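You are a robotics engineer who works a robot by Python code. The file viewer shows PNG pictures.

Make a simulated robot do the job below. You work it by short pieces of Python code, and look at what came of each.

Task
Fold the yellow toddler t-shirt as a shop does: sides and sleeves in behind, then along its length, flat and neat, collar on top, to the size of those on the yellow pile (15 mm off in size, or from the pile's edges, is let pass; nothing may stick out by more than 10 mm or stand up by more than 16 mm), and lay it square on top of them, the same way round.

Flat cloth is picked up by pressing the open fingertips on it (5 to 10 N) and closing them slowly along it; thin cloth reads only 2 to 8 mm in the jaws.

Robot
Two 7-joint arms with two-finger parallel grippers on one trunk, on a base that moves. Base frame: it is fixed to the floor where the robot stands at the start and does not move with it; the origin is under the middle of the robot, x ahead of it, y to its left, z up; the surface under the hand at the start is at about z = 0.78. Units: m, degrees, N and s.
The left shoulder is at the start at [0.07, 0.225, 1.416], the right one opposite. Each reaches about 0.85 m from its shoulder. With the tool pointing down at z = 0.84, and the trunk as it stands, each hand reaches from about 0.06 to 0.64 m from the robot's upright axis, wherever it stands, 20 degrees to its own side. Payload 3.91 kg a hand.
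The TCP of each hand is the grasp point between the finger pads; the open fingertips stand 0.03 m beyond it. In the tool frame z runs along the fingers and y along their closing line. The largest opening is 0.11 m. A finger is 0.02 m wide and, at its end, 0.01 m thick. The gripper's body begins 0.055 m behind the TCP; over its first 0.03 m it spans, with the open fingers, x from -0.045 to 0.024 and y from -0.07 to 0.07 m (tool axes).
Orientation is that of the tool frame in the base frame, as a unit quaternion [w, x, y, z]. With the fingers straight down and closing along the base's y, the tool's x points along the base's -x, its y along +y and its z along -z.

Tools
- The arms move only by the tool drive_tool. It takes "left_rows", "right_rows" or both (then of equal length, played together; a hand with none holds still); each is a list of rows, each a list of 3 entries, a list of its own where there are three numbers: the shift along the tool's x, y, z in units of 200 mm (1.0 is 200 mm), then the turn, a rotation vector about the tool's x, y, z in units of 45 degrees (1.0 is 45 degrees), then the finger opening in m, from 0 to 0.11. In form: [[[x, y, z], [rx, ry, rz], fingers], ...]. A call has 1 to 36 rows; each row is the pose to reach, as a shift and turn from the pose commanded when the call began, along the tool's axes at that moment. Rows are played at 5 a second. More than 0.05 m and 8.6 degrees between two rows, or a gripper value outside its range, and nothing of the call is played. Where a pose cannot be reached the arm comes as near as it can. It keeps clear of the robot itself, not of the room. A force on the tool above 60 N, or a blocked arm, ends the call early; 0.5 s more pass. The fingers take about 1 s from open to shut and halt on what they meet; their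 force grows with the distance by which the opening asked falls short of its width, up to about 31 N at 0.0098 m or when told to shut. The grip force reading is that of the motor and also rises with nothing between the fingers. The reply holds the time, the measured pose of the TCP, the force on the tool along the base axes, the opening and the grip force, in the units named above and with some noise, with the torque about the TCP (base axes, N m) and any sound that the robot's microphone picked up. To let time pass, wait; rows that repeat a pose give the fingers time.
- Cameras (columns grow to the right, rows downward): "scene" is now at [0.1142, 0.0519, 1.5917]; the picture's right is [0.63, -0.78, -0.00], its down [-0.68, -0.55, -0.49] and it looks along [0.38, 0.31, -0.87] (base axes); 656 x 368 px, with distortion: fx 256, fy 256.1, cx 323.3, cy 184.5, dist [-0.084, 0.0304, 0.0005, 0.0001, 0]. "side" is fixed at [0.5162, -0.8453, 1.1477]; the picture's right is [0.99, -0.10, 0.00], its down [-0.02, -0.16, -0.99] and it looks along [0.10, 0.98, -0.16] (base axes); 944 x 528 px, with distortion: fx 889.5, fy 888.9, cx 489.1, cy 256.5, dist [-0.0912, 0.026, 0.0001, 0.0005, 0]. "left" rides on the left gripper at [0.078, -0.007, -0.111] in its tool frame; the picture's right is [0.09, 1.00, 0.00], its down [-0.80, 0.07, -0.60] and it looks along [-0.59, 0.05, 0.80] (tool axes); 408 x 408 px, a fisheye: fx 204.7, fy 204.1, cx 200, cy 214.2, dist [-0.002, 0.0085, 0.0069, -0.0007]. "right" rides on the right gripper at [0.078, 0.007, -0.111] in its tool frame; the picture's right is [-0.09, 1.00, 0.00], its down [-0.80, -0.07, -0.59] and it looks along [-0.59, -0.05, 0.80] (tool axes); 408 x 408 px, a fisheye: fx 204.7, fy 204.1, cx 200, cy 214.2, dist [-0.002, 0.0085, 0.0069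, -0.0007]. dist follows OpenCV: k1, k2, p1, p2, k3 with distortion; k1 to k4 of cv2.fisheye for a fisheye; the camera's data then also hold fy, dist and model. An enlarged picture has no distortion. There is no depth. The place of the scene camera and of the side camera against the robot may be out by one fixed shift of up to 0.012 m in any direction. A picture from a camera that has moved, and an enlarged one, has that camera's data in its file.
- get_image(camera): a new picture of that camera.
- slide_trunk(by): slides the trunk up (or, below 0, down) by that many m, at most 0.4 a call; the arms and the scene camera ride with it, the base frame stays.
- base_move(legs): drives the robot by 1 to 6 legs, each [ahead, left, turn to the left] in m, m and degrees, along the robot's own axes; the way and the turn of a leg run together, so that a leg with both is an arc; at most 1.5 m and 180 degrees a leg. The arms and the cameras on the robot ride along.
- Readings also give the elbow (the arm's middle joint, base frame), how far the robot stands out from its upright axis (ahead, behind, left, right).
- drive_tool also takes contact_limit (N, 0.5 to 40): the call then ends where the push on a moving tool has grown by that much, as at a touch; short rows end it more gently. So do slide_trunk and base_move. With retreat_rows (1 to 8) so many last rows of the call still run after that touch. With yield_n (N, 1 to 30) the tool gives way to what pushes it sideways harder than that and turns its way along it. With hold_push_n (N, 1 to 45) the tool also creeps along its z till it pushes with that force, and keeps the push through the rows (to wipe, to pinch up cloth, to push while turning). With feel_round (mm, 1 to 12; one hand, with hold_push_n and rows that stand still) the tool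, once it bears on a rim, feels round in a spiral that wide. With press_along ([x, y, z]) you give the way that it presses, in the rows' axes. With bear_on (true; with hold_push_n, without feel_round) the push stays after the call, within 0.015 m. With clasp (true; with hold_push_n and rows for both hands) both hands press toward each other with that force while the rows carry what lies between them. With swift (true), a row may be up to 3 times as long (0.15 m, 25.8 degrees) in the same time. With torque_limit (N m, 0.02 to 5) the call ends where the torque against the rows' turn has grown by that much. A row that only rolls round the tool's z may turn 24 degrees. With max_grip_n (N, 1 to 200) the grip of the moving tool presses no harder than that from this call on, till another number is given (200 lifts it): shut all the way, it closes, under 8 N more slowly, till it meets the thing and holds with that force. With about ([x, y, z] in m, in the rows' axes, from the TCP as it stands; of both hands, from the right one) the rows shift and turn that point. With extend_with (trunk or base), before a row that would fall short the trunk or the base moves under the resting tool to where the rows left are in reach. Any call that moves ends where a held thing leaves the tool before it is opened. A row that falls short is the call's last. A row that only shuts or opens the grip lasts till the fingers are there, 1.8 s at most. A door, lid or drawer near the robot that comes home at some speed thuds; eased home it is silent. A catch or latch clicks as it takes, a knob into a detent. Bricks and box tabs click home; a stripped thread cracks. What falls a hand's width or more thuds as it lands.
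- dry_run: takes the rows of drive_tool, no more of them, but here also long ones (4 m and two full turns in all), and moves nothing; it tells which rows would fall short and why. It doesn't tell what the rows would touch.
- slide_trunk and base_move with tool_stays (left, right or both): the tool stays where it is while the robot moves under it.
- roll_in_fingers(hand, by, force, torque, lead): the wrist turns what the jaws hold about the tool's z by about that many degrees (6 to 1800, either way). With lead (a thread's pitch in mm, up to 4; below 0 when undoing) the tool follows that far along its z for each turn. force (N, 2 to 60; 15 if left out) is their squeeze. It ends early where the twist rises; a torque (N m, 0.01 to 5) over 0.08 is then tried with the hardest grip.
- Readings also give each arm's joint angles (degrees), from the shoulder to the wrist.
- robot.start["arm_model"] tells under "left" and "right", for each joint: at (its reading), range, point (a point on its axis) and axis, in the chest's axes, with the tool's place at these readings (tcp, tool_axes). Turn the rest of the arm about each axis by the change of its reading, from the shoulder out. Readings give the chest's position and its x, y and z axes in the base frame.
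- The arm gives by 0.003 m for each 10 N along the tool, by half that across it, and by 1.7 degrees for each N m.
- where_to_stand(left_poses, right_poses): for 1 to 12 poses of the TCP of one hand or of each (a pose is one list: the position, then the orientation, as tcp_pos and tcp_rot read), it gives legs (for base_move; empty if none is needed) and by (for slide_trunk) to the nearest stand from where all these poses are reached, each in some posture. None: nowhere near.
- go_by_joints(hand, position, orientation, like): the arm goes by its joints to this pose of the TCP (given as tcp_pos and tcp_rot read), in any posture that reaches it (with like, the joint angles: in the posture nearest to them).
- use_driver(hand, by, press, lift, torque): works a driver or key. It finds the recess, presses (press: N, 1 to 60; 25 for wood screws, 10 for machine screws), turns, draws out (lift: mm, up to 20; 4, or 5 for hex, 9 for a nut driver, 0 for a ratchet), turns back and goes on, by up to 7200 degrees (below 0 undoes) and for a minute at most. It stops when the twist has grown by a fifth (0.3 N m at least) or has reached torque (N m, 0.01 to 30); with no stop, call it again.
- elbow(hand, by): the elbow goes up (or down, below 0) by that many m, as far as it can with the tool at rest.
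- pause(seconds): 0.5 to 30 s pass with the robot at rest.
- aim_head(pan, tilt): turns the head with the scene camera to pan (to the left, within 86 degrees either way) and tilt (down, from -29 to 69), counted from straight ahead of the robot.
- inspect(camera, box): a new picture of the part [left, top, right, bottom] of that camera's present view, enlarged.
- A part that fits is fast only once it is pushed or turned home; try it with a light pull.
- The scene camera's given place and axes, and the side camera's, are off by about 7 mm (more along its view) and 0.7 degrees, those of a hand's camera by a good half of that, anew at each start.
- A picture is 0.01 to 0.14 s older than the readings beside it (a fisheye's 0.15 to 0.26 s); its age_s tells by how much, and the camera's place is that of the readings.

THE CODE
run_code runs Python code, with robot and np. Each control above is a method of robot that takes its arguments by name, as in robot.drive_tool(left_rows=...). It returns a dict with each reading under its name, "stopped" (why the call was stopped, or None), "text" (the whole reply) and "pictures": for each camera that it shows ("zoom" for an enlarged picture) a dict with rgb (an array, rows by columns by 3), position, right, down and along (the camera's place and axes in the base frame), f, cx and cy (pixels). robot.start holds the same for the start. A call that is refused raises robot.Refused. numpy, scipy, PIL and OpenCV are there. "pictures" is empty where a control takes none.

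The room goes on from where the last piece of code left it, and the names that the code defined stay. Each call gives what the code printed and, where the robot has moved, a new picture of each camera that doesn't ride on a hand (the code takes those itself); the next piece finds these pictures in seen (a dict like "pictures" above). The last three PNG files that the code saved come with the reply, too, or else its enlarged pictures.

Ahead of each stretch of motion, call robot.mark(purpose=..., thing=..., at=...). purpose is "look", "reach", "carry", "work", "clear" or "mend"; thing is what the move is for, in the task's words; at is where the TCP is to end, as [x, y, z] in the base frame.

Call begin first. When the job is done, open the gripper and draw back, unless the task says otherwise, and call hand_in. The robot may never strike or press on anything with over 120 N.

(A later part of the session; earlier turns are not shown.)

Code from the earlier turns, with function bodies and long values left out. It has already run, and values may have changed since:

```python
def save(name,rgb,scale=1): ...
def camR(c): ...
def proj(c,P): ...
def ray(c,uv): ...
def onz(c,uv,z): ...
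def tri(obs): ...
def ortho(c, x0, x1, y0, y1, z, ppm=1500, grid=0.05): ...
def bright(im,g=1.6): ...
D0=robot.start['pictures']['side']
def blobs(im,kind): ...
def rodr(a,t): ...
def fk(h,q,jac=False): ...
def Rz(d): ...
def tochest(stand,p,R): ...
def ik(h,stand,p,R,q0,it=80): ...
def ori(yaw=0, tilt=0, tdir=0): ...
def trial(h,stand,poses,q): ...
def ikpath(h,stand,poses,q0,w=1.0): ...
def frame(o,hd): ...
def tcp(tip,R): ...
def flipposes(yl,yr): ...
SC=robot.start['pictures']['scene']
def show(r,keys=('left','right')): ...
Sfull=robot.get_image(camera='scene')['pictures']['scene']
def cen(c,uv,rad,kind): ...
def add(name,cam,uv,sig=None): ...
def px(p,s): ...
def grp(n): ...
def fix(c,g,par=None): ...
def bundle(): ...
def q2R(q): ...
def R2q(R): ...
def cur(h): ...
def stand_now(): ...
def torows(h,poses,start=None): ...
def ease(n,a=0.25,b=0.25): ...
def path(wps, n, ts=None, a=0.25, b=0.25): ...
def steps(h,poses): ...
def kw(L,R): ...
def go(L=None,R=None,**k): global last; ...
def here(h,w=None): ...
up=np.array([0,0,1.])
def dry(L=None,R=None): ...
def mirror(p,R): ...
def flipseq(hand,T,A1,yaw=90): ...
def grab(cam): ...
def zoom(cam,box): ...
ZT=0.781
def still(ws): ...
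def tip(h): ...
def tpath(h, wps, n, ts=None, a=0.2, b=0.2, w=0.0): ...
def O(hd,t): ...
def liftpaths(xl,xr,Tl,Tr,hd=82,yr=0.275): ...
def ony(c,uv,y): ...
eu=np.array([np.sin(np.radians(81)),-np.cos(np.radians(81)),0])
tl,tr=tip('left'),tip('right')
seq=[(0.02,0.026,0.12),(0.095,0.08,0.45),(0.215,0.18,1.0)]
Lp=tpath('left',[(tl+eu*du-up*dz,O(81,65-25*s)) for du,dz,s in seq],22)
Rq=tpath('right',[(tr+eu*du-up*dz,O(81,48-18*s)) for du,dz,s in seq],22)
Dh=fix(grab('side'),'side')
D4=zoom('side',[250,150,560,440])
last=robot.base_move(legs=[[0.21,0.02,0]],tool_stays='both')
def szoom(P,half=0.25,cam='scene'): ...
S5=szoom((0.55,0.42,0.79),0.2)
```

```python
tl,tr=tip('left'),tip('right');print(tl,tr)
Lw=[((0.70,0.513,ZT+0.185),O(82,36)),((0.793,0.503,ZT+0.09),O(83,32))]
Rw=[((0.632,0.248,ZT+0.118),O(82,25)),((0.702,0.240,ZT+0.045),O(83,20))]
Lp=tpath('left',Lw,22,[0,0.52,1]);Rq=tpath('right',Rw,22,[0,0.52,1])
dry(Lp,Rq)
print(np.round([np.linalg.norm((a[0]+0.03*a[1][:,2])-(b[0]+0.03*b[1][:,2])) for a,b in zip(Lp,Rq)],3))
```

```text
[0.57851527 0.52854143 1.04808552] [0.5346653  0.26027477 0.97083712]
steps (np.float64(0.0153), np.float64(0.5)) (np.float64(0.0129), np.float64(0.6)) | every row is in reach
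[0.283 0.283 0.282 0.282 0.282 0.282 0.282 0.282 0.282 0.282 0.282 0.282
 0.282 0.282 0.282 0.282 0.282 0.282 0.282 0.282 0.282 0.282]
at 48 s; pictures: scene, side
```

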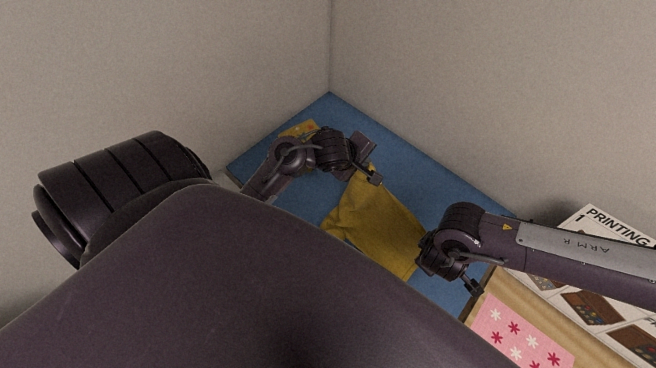

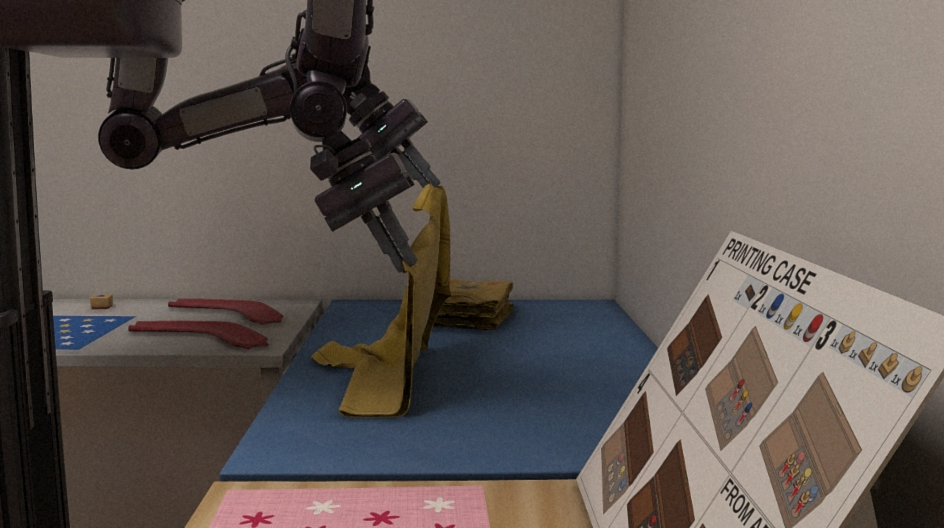

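```python
robot.mark(purpose='work',thing='lay the t-shirt face down',at=Lp[-1][0].tolist())
go(Lp,Rq);print(last['left_elbow'],last['right_elbow'])
def look(x0=0.35,x1=0.88,y0=0.17,y1=0.70,z=0.785,sidebox=[290,300,600,440]):
    global Sv,Dv,Lv,Rv
    Sv=szoom(((x0+x1)/2,(y0+y1)/2,z),0.8*max(x1-x0,y1-y0)/2)
    Dv=fix(zoom('side',sidebox),'side');Lv=fix(grab('left'),'left');Rv=fix(grab('right'),'right')
    save('a.png',bright(ortho(Sv,x0,x1,y0,y1,z,ppm=900/(x1-x0)),1.2));save('b.png',bright(Dv['rgb'],1.3),1.5);save('c.png',bright(np.hstack([Lv['rgb'],Rv['rgb']]),1.2),2)
look()
```

```text
t 53.8 stopped: None
left pos [0.7776 0.5048 0.8967] rot [ 0.184 -0.637  0.72  -0.205] F [0.0, 0.7, -0.5] w 0.0022 g 31.3 q [29.5, 7.6, -18.0, 49.8, -13.5, -43.0, 111.8]
right pos [0.6923 0.2407 0.8542] rot [ 0.115 -0.652  0.738 -0.131] F [-0.3, -1.2, 0.6] w 0.0036 g 31.4 q [67.6, 3.5, -123.5, 46.4, -39.0, -12.2, 58.1]
base [0.1013, 0.3184, -0.0] chest [0.1085, 0.3212, 1.4151]
[0.335, 0.579, 1.165] [0.446, 0.094, 1.291]
at 54 s; pictures: scene, side, a.png, b.png, c.png
```

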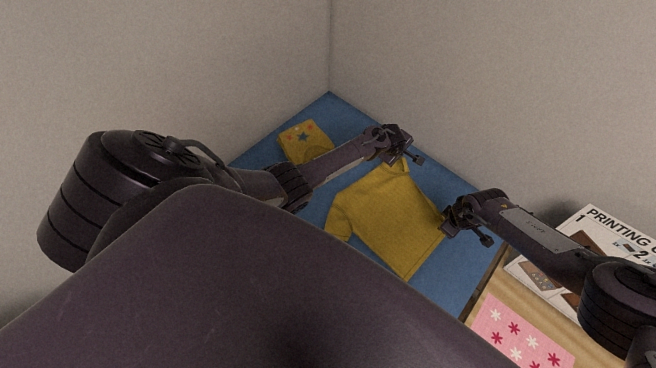

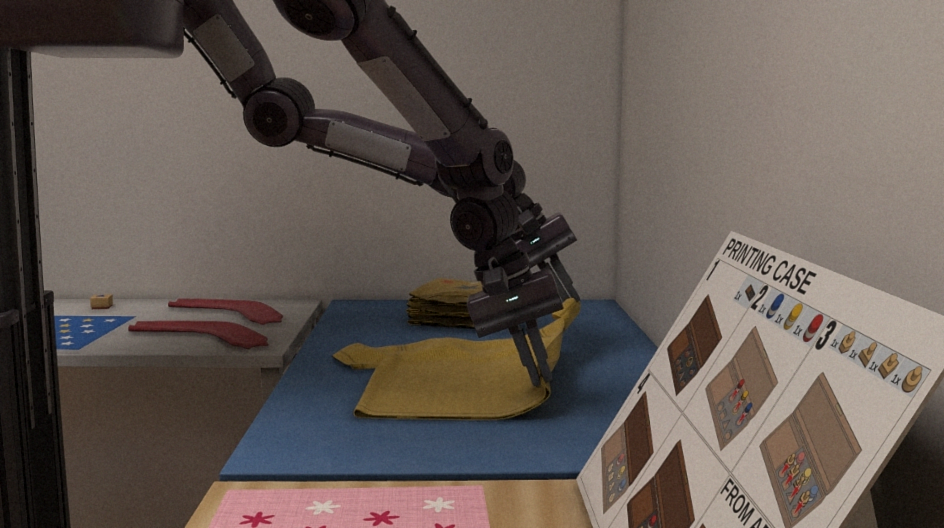

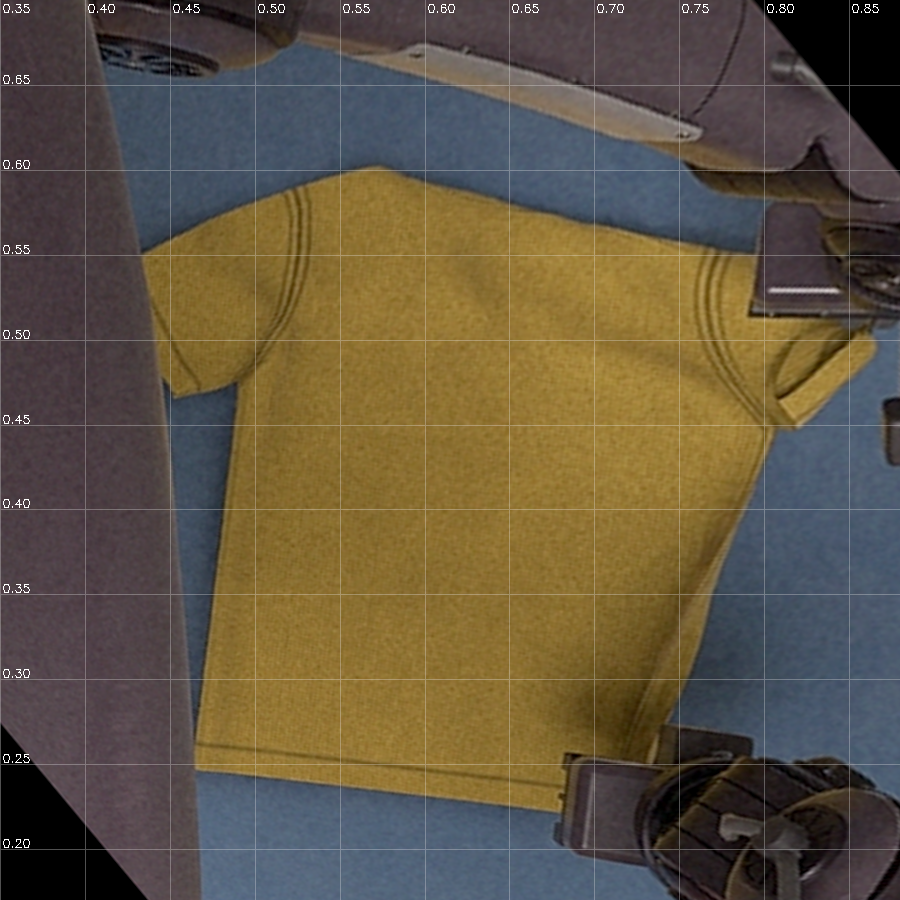

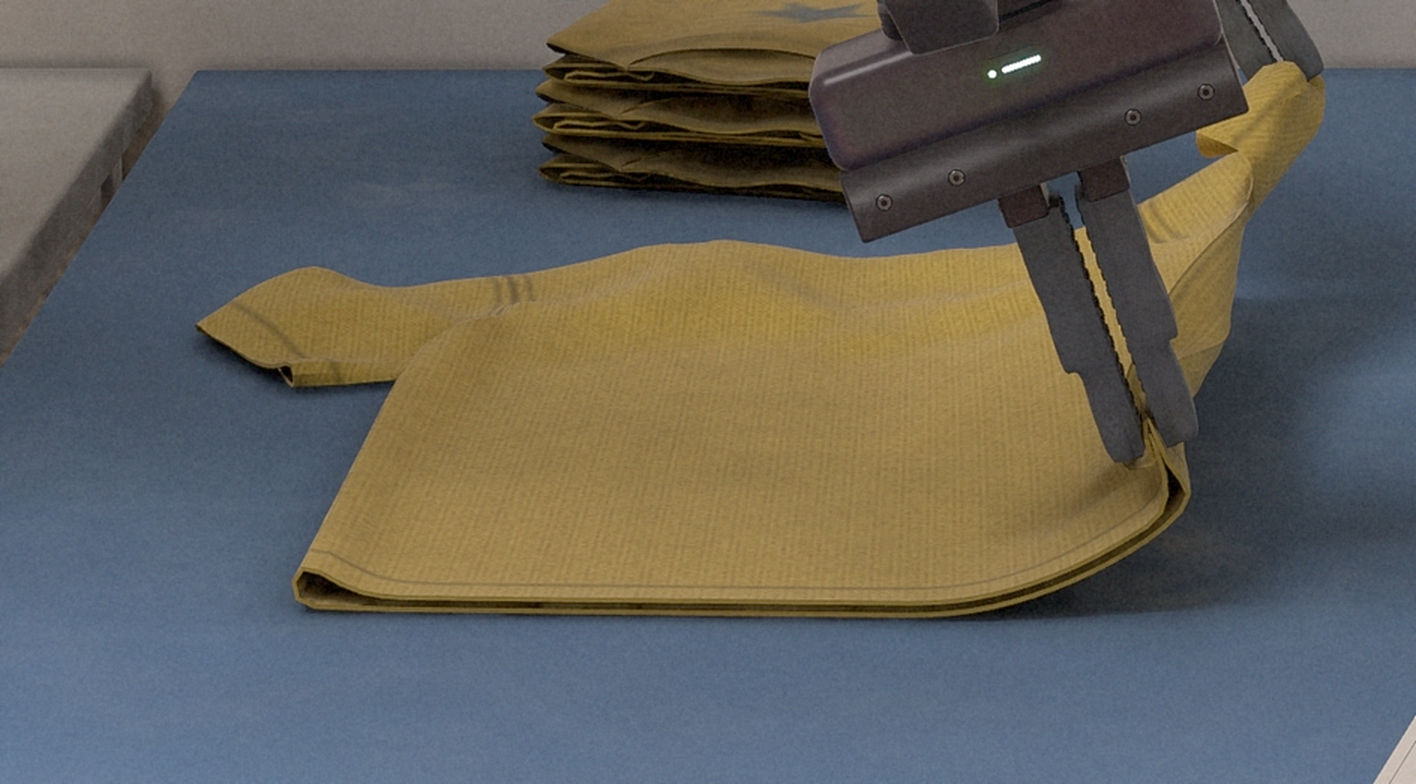

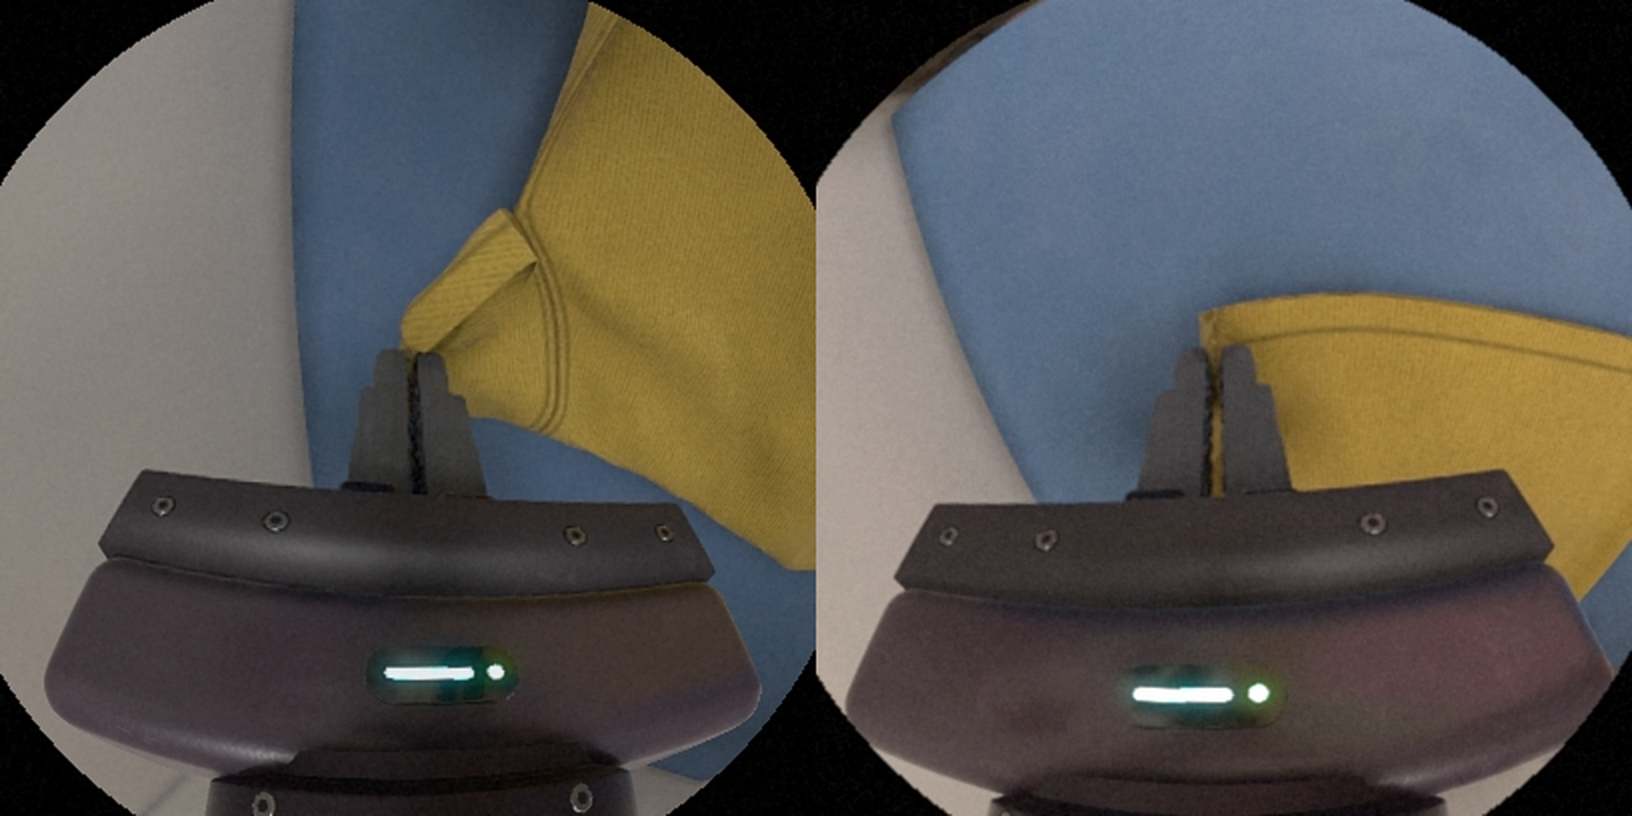

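```python
SCc=fix(SC,'scene');D0c=fix(D0,'side')
print('card top',tri([(SCc,(487,121)),(D0c,(731,232))]),'bottom',tri([(fix(Sfull,'scene'),(507,239)),(D0c,(577,480))]))
cen0=np.array([0.636,0.440,0])
def twist(h,s,T=np.array([0.0235,-0.082,0]),ang=-8):
    t,R=base0[h];Q=Rz(ang*s);return (cen0+Q@(t-cen0)+T*s,Q@R)
base0={h:(tip(h),cur(h)[1]) for h in('left','right')}
dry(tpath('left',[twist('left',.5),twist('left',1)],16),tpath('right',[twist('right',.5),twist('right',1)],16))
print(twist('left',1)[0],twist('right',1)[0])
```

```text
card top (array([0.84762982, 0.01103664, 1.04138674]), [np.float64(0.0013606813804524225), np.float64(0.0013606813804524552)]) bottom (array([0.70100011, 0.02312333, 0.78485898]), [np.float64(0.0004158912851600005), np.float64(0.0004158912851600989)])
steps (np.float64(0.0078), np.float64(0.6)) (np.float64(0.0064), np.float64(0.6)) | every row is in reach
[0.82411611 0.39846019 0.87125263] [0.69744986 0.15009336 0.82602292]
at 54 s; pictures: scene, side
```

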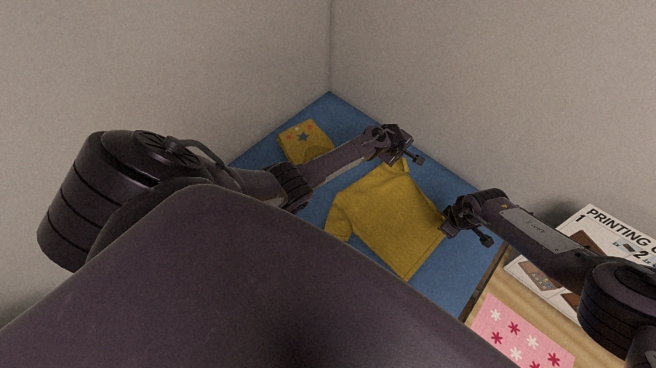

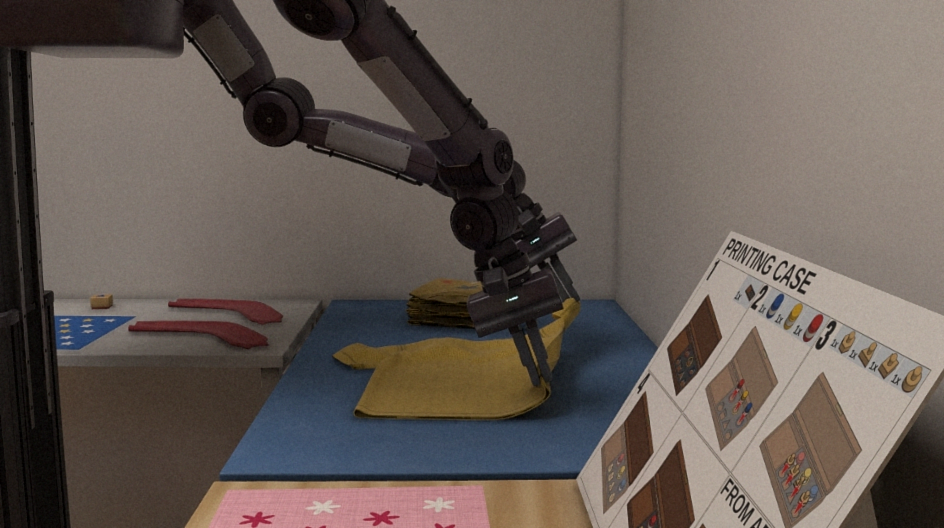

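```python
Lp=tpath('left',[twist('left',.3),twist('left',.6)],10);Rq=tpath('right',[twist('right',.3),twist('right',.6)],10)
robot.mark(purpose='mend',thing='draw the tucked collar out',at=Lp[-1][0].tolist())
go(Lp,Rq);look(y0=0.12,y1=0.65,sidebox=[310,310,620,450])
```

```text
t 56.9 stopped: None
left pos [0.7964 0.4439 0.8966] rot [ 0.172 -0.606  0.747 -0.212] F [1.1, -1.5, -1.9] w 0.0022 g 30.6 q [37.3, 2.0, -22.7, 38.0, -12.8, -39.5, 110.8]
right pos [0.6895 0.1875 0.854 ] rot [ 0.11  -0.622  0.763 -0.137] F [0.3, -0.7, 1.9] w 0.0036 g 31.1 q [68.6, 11.3, -122.5, 52.6, -38.2, -14.6, 59.5]
base [0.1013, 0.3184, -0.0] chest [0.1087, 0.3205, 1.4152]
at 57 s; pictures: scene, side, a.png, b.png, c.png
```

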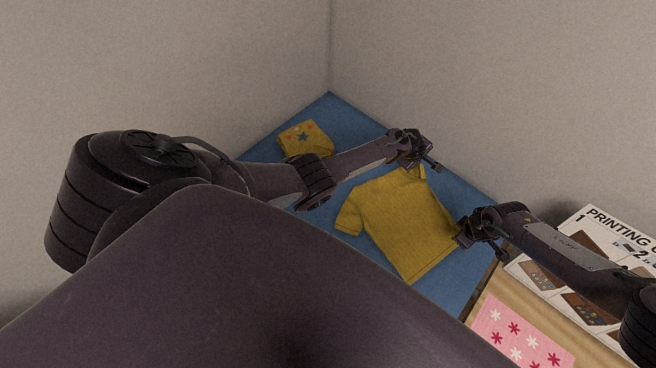

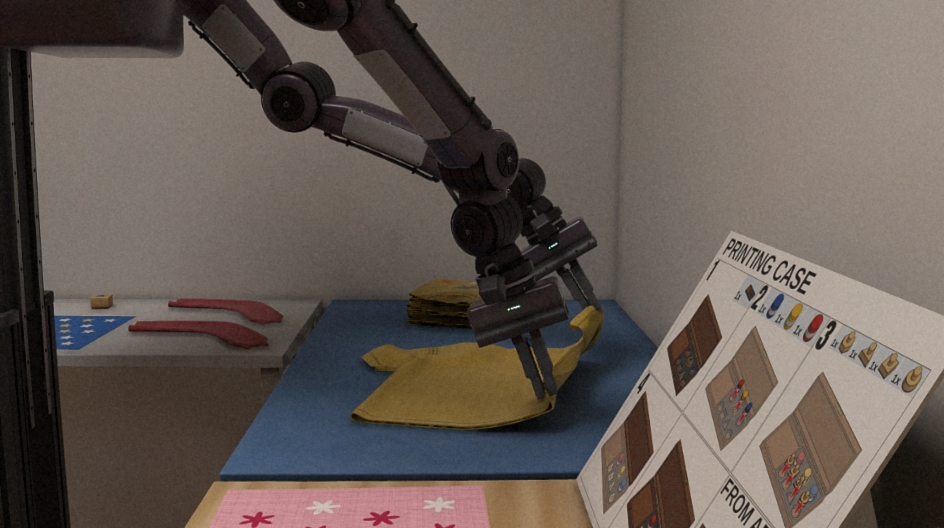

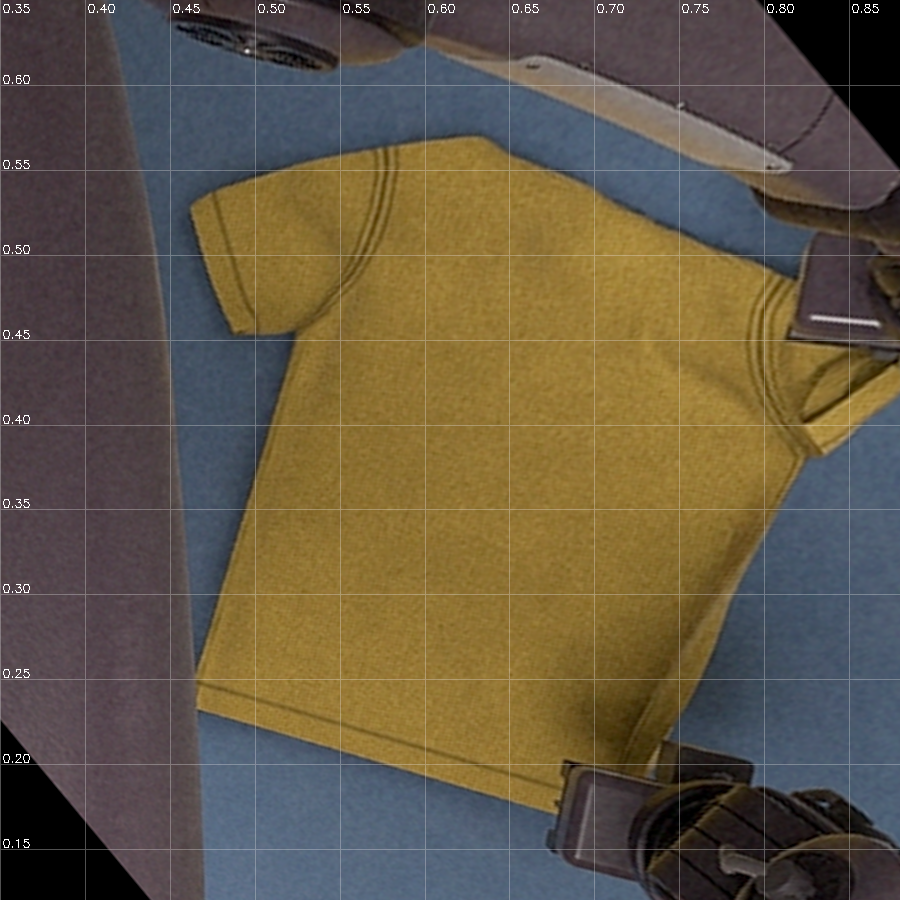

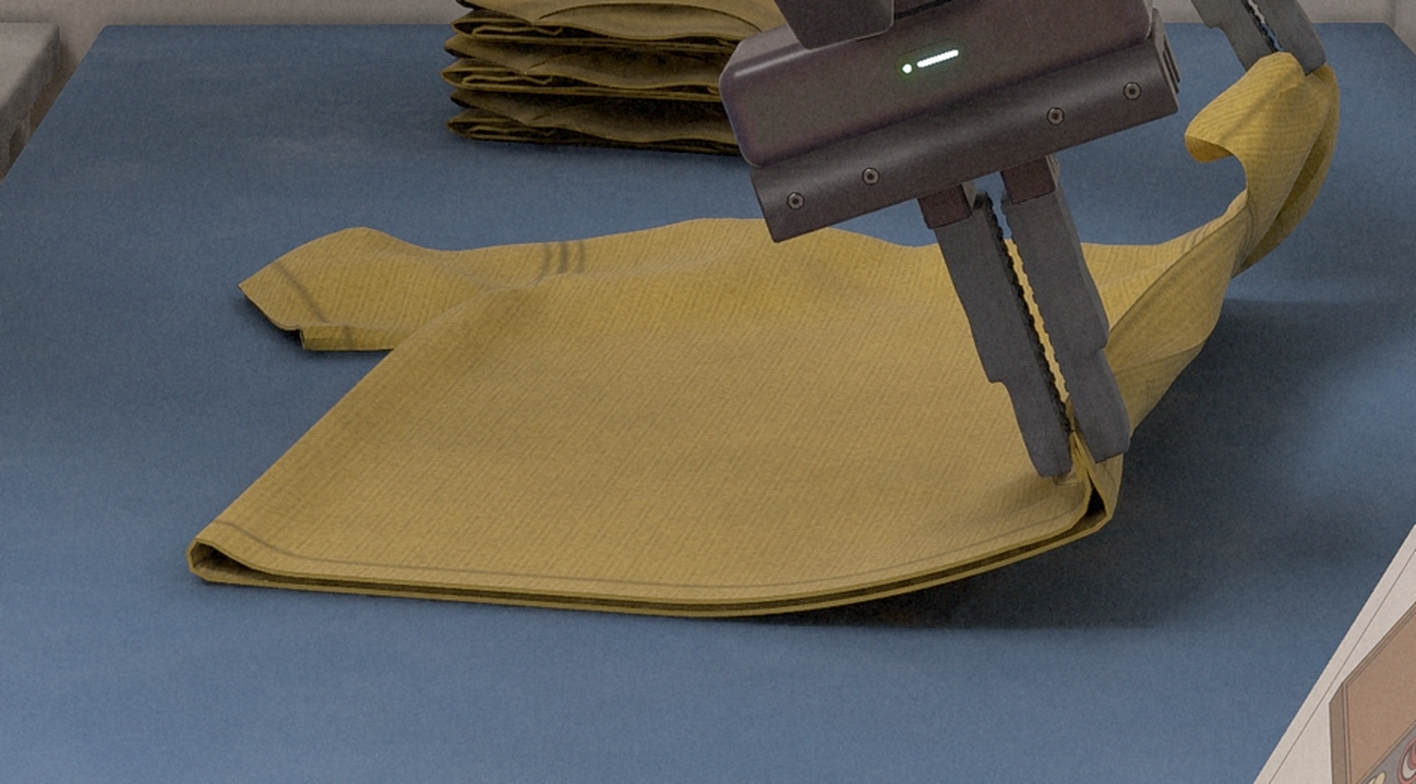

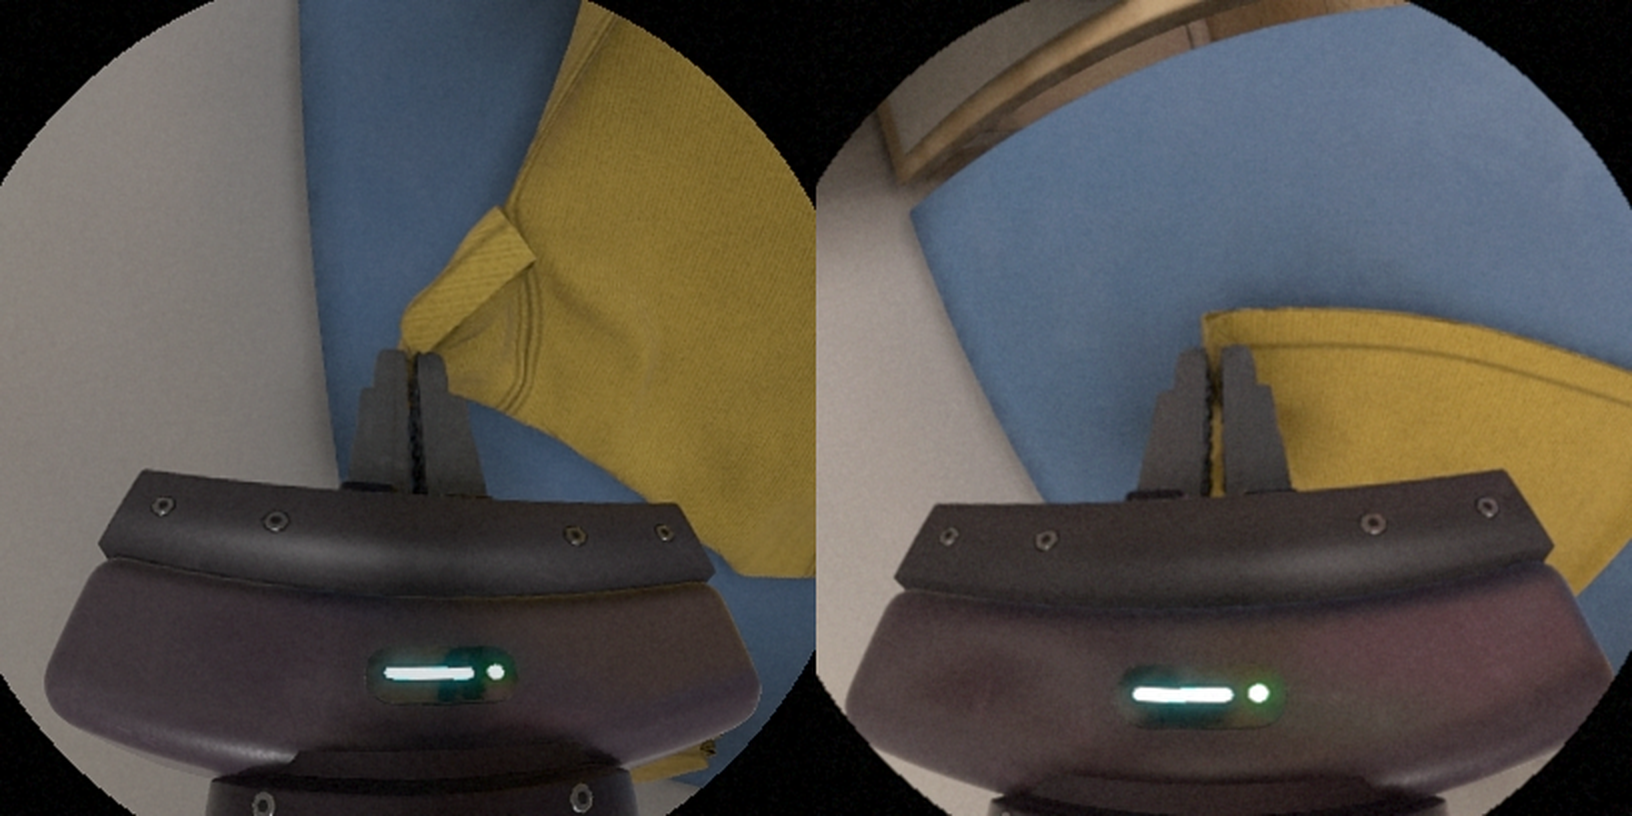

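```python
A2=frame((0.609,0.194),75)
Lw=[(A2(0.06,0.29,ZT+0.18),O(77,36)),(A2(-0.05,0.32,ZT+0.265),O(79,42)),(A2(-0.105,0.365,ZT+0.305),O(80,45))]
Rw=[(A2(0.01,0.022,ZT+0.115),O(77,24)),(A2(-0.055,0.052,ZT+0.185),O(78,28)),(A2(-0.088,0.098,ZT+0.215),O(78,30))]
ts=[0,0.4,0.75,1]
Lp=tpath('left',Lw,24,ts);Rq=tpath('right',Rw,24,ts)
def gap(Lp,Rq): print(np.round([np.linalg.norm((a[0]+0.03*a[1][:,2])-(b[0]+0.03*b[1][:,2])) for a,b in zip(Lp,Rq)],3))
gap(Lp,Rq);r=dry(Lp,Rq)
if 'every row' in r['text']:
    robot.mark(purpose='mend',thing='free the tucked collar',at=Lp[-1][0].tolist())
    go(Lp,Rq);look(y0=0.2,y1=0.73,sidebox=[300,150,600,440])
```

```text
[0.283 0.283 0.283 0.283 0.283 0.283 0.283 0.282 0.281 0.28  0.279 0.278
 0.278 0.278 0.278 0.279 0.28  0.28  0.281 0.281 0.282 0.282 0.282 0.282]
steps (np.float64(0.0218), np.float64(0.9)) (np.float64(0.0149), np.float64(0.6)) | every row is in reach
t 62.8 stopped: None
left pos [0.5783 0.5784 1.1059] rot [ 0.247 -0.593  0.707 -0.295] F [3.6, -1.4, -2.6] w 0.0022 g 31.2 q [-10.4, 7.0, 20.2, 125.7, -61.4, -58.3, 133.5]
right pos [0.5352 0.3154 1.0232] rot [ 0.163 -0.608  0.751 -0.198] F [-0.8, -1.4, 0.8] w 0.0036 g 31.1 q [86.2, 4.2, -116.4, 100.6, -74.8, -36.8, 111.5]
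base [0.1013, 0.3184, -0.0] chest [0.1062, 0.322, 1.416]
at 63 s; pictures: scene, side, a.png, b.png, c.png
```

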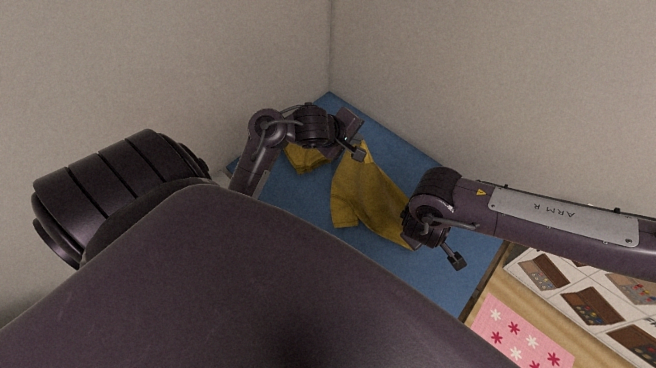

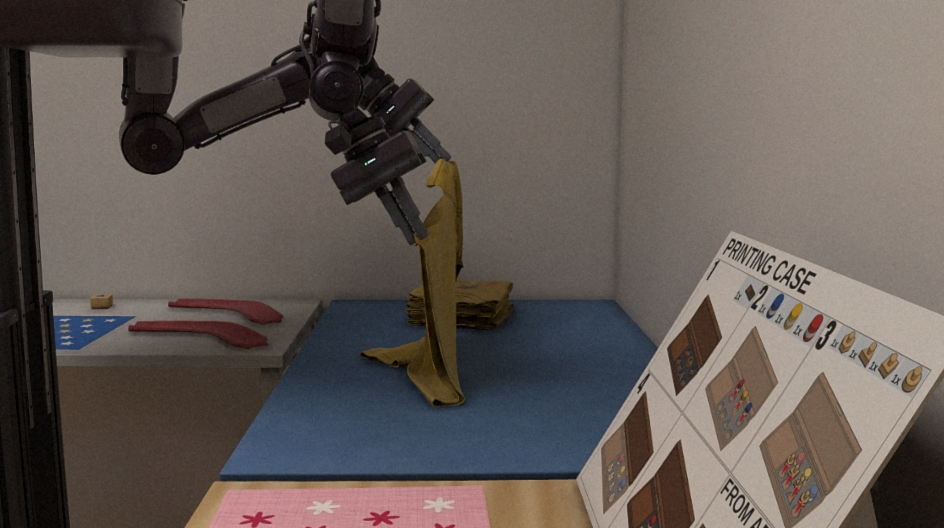

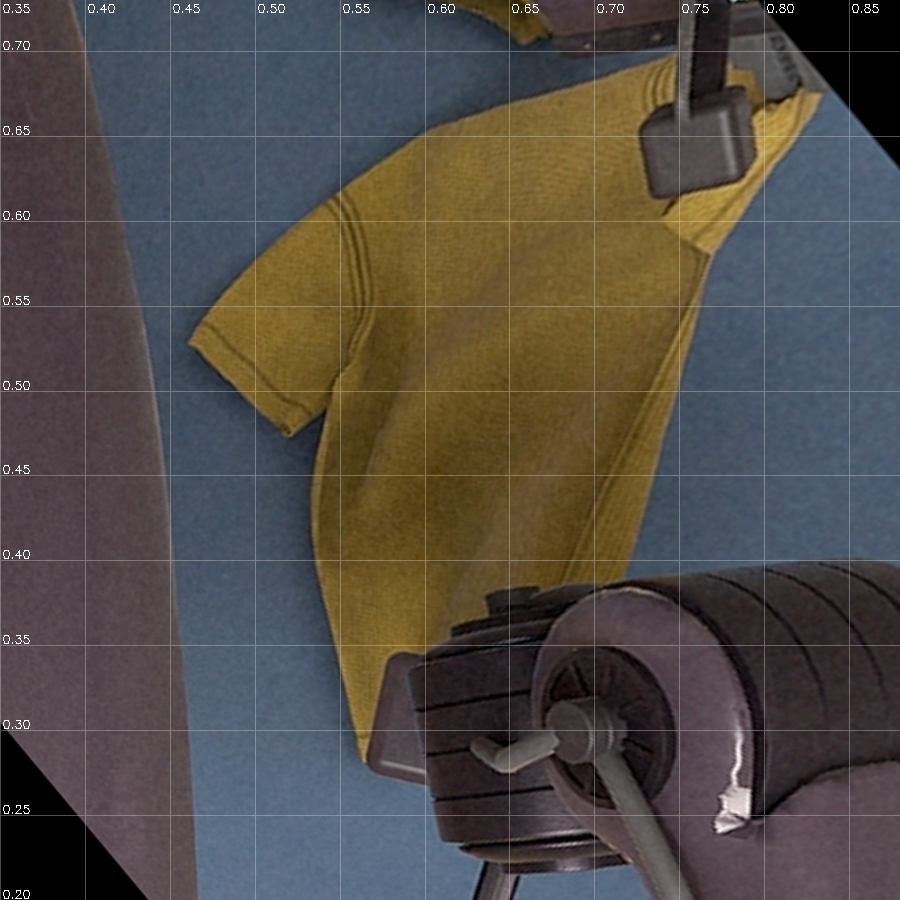

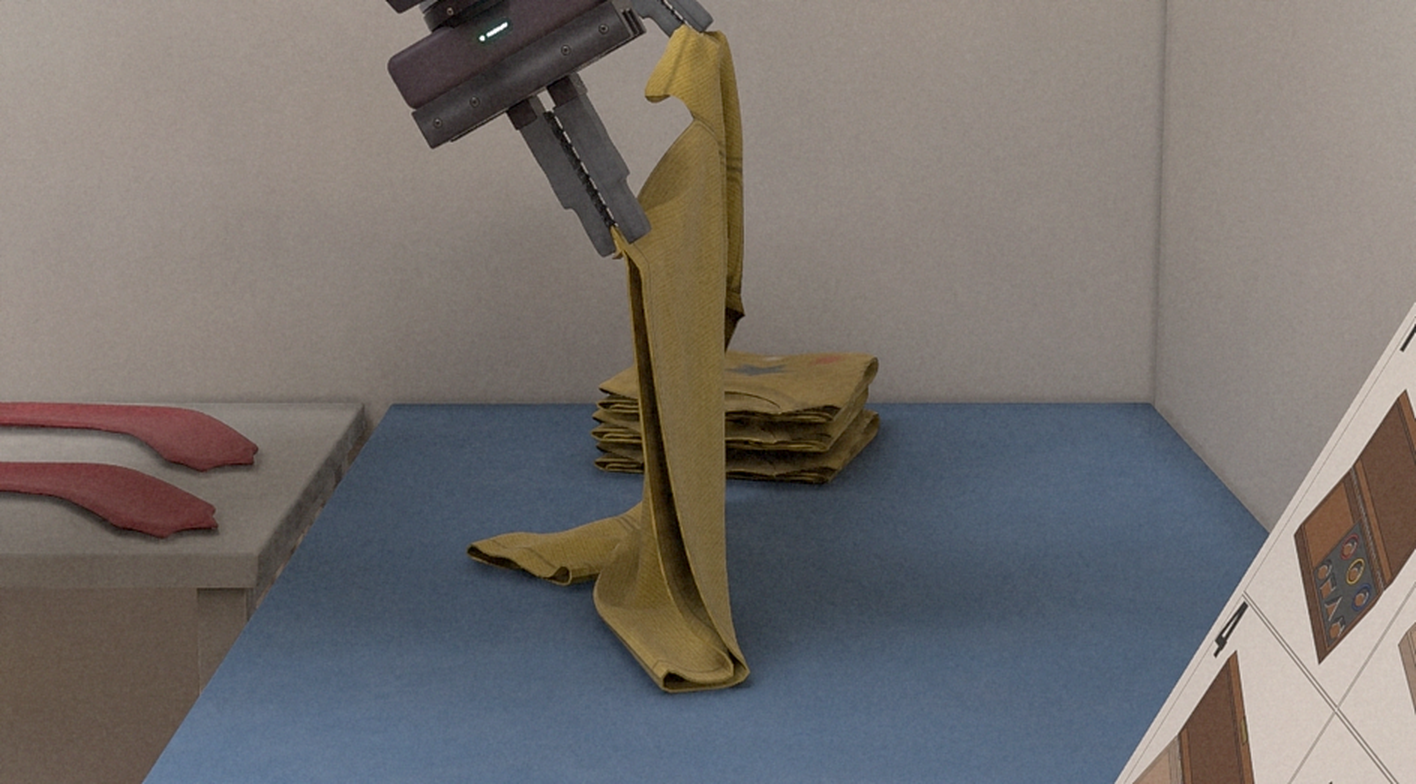

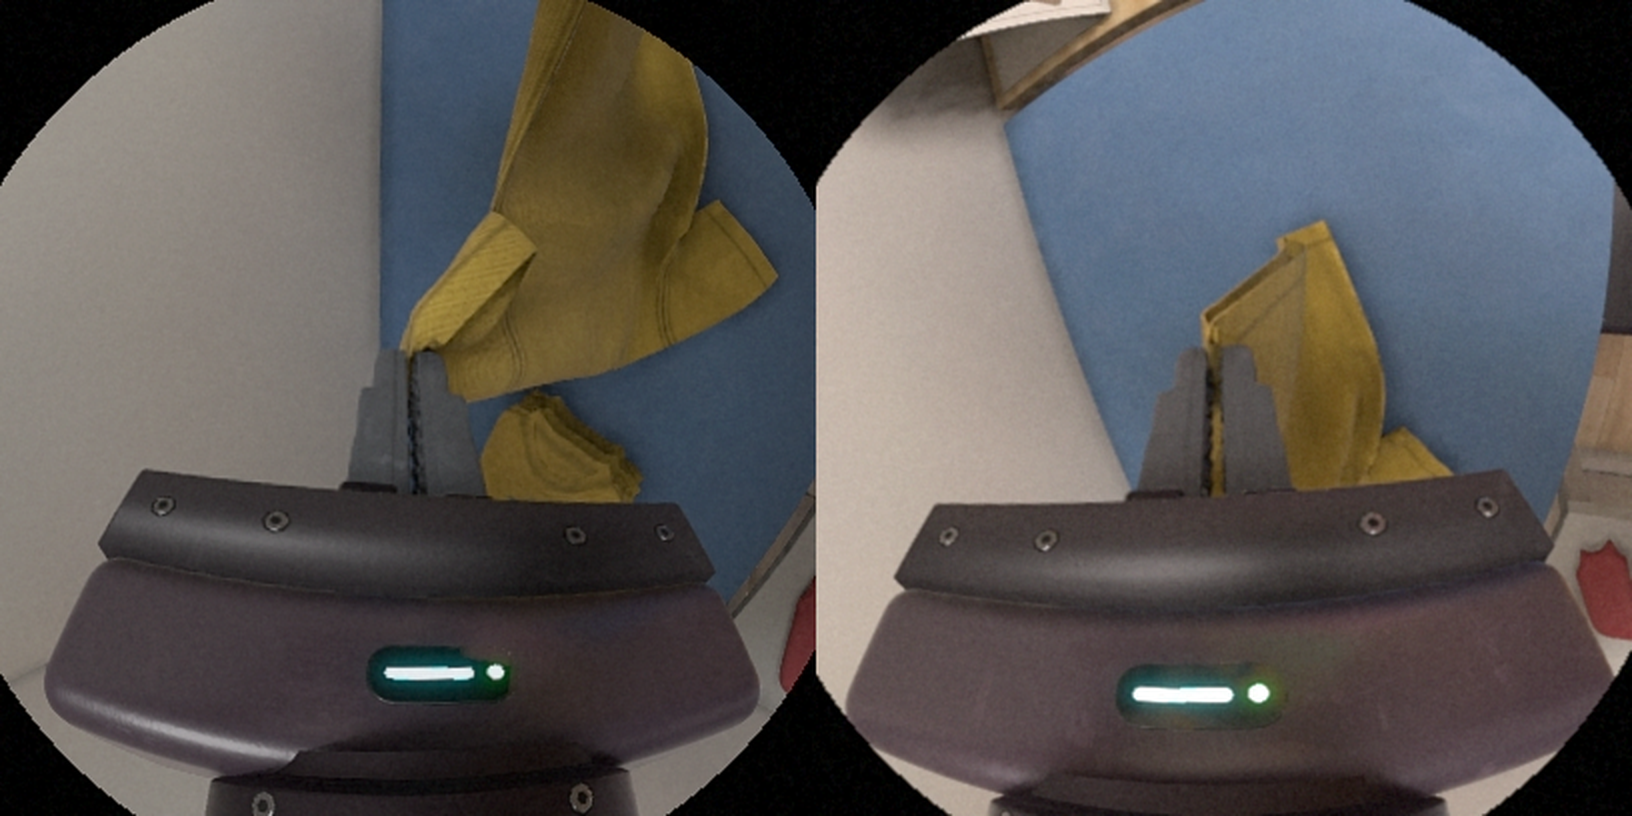

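```python
Lw=[((0.596,0.584,ZT+0.295),O(76,45))]
Rw=[((0.535,0.310,ZT+0.265),O(75,36)),((0.513,0.315,ZT+0.32),O(73,42))]
Lp=tpath('left',Lw,12);Rq=tpath('right',Rw,12)
gap(Lp,Rq);r=dry(Lp,Rq)
if 'every row' in r['text']:
    robot.mark(purpose='mend',thing='free the tucked collar',at=Rq[-1][0].tolist())
    go(Lp,Rq);look(y0=0.2,y1=0.73,sidebox=[300,150,600,440])
```

```text
[0.281 0.28  0.279 0.278 0.278 0.278 0.279 0.279 0.28  0.281 0.282 0.283]
steps (np.float64(0.0014), np.float64(0.4)) (np.float64(0.0106), np.float64(1.5)) | every row is in reach
t 66.3 stopped: None
left pos [0.5765 0.588  1.0973] rot [ 0.238 -0.569  0.727 -0.301] F [2.0, -1.2, -3.2] w 0.0022 g 31.0 q [-9.7, 8.3, 23.1, 123.4, -66.7, -53.8, 133.6]
right pos [0.4943 0.3205 1.1232] rot [ 0.212 -0.555  0.751 -0.289] F [0.2, -1.8, 1.5] w 0.0036 g 30.6 q [112.9, -16.4, -120.9, 115.3, -82.8, -18.3, 148.8]
base [0.1013, 0.3184, -0.0] chest [0.1058, 0.3227, 1.4153]
at 67 s; pictures: scene, side, a.png, b.png, c.png
```

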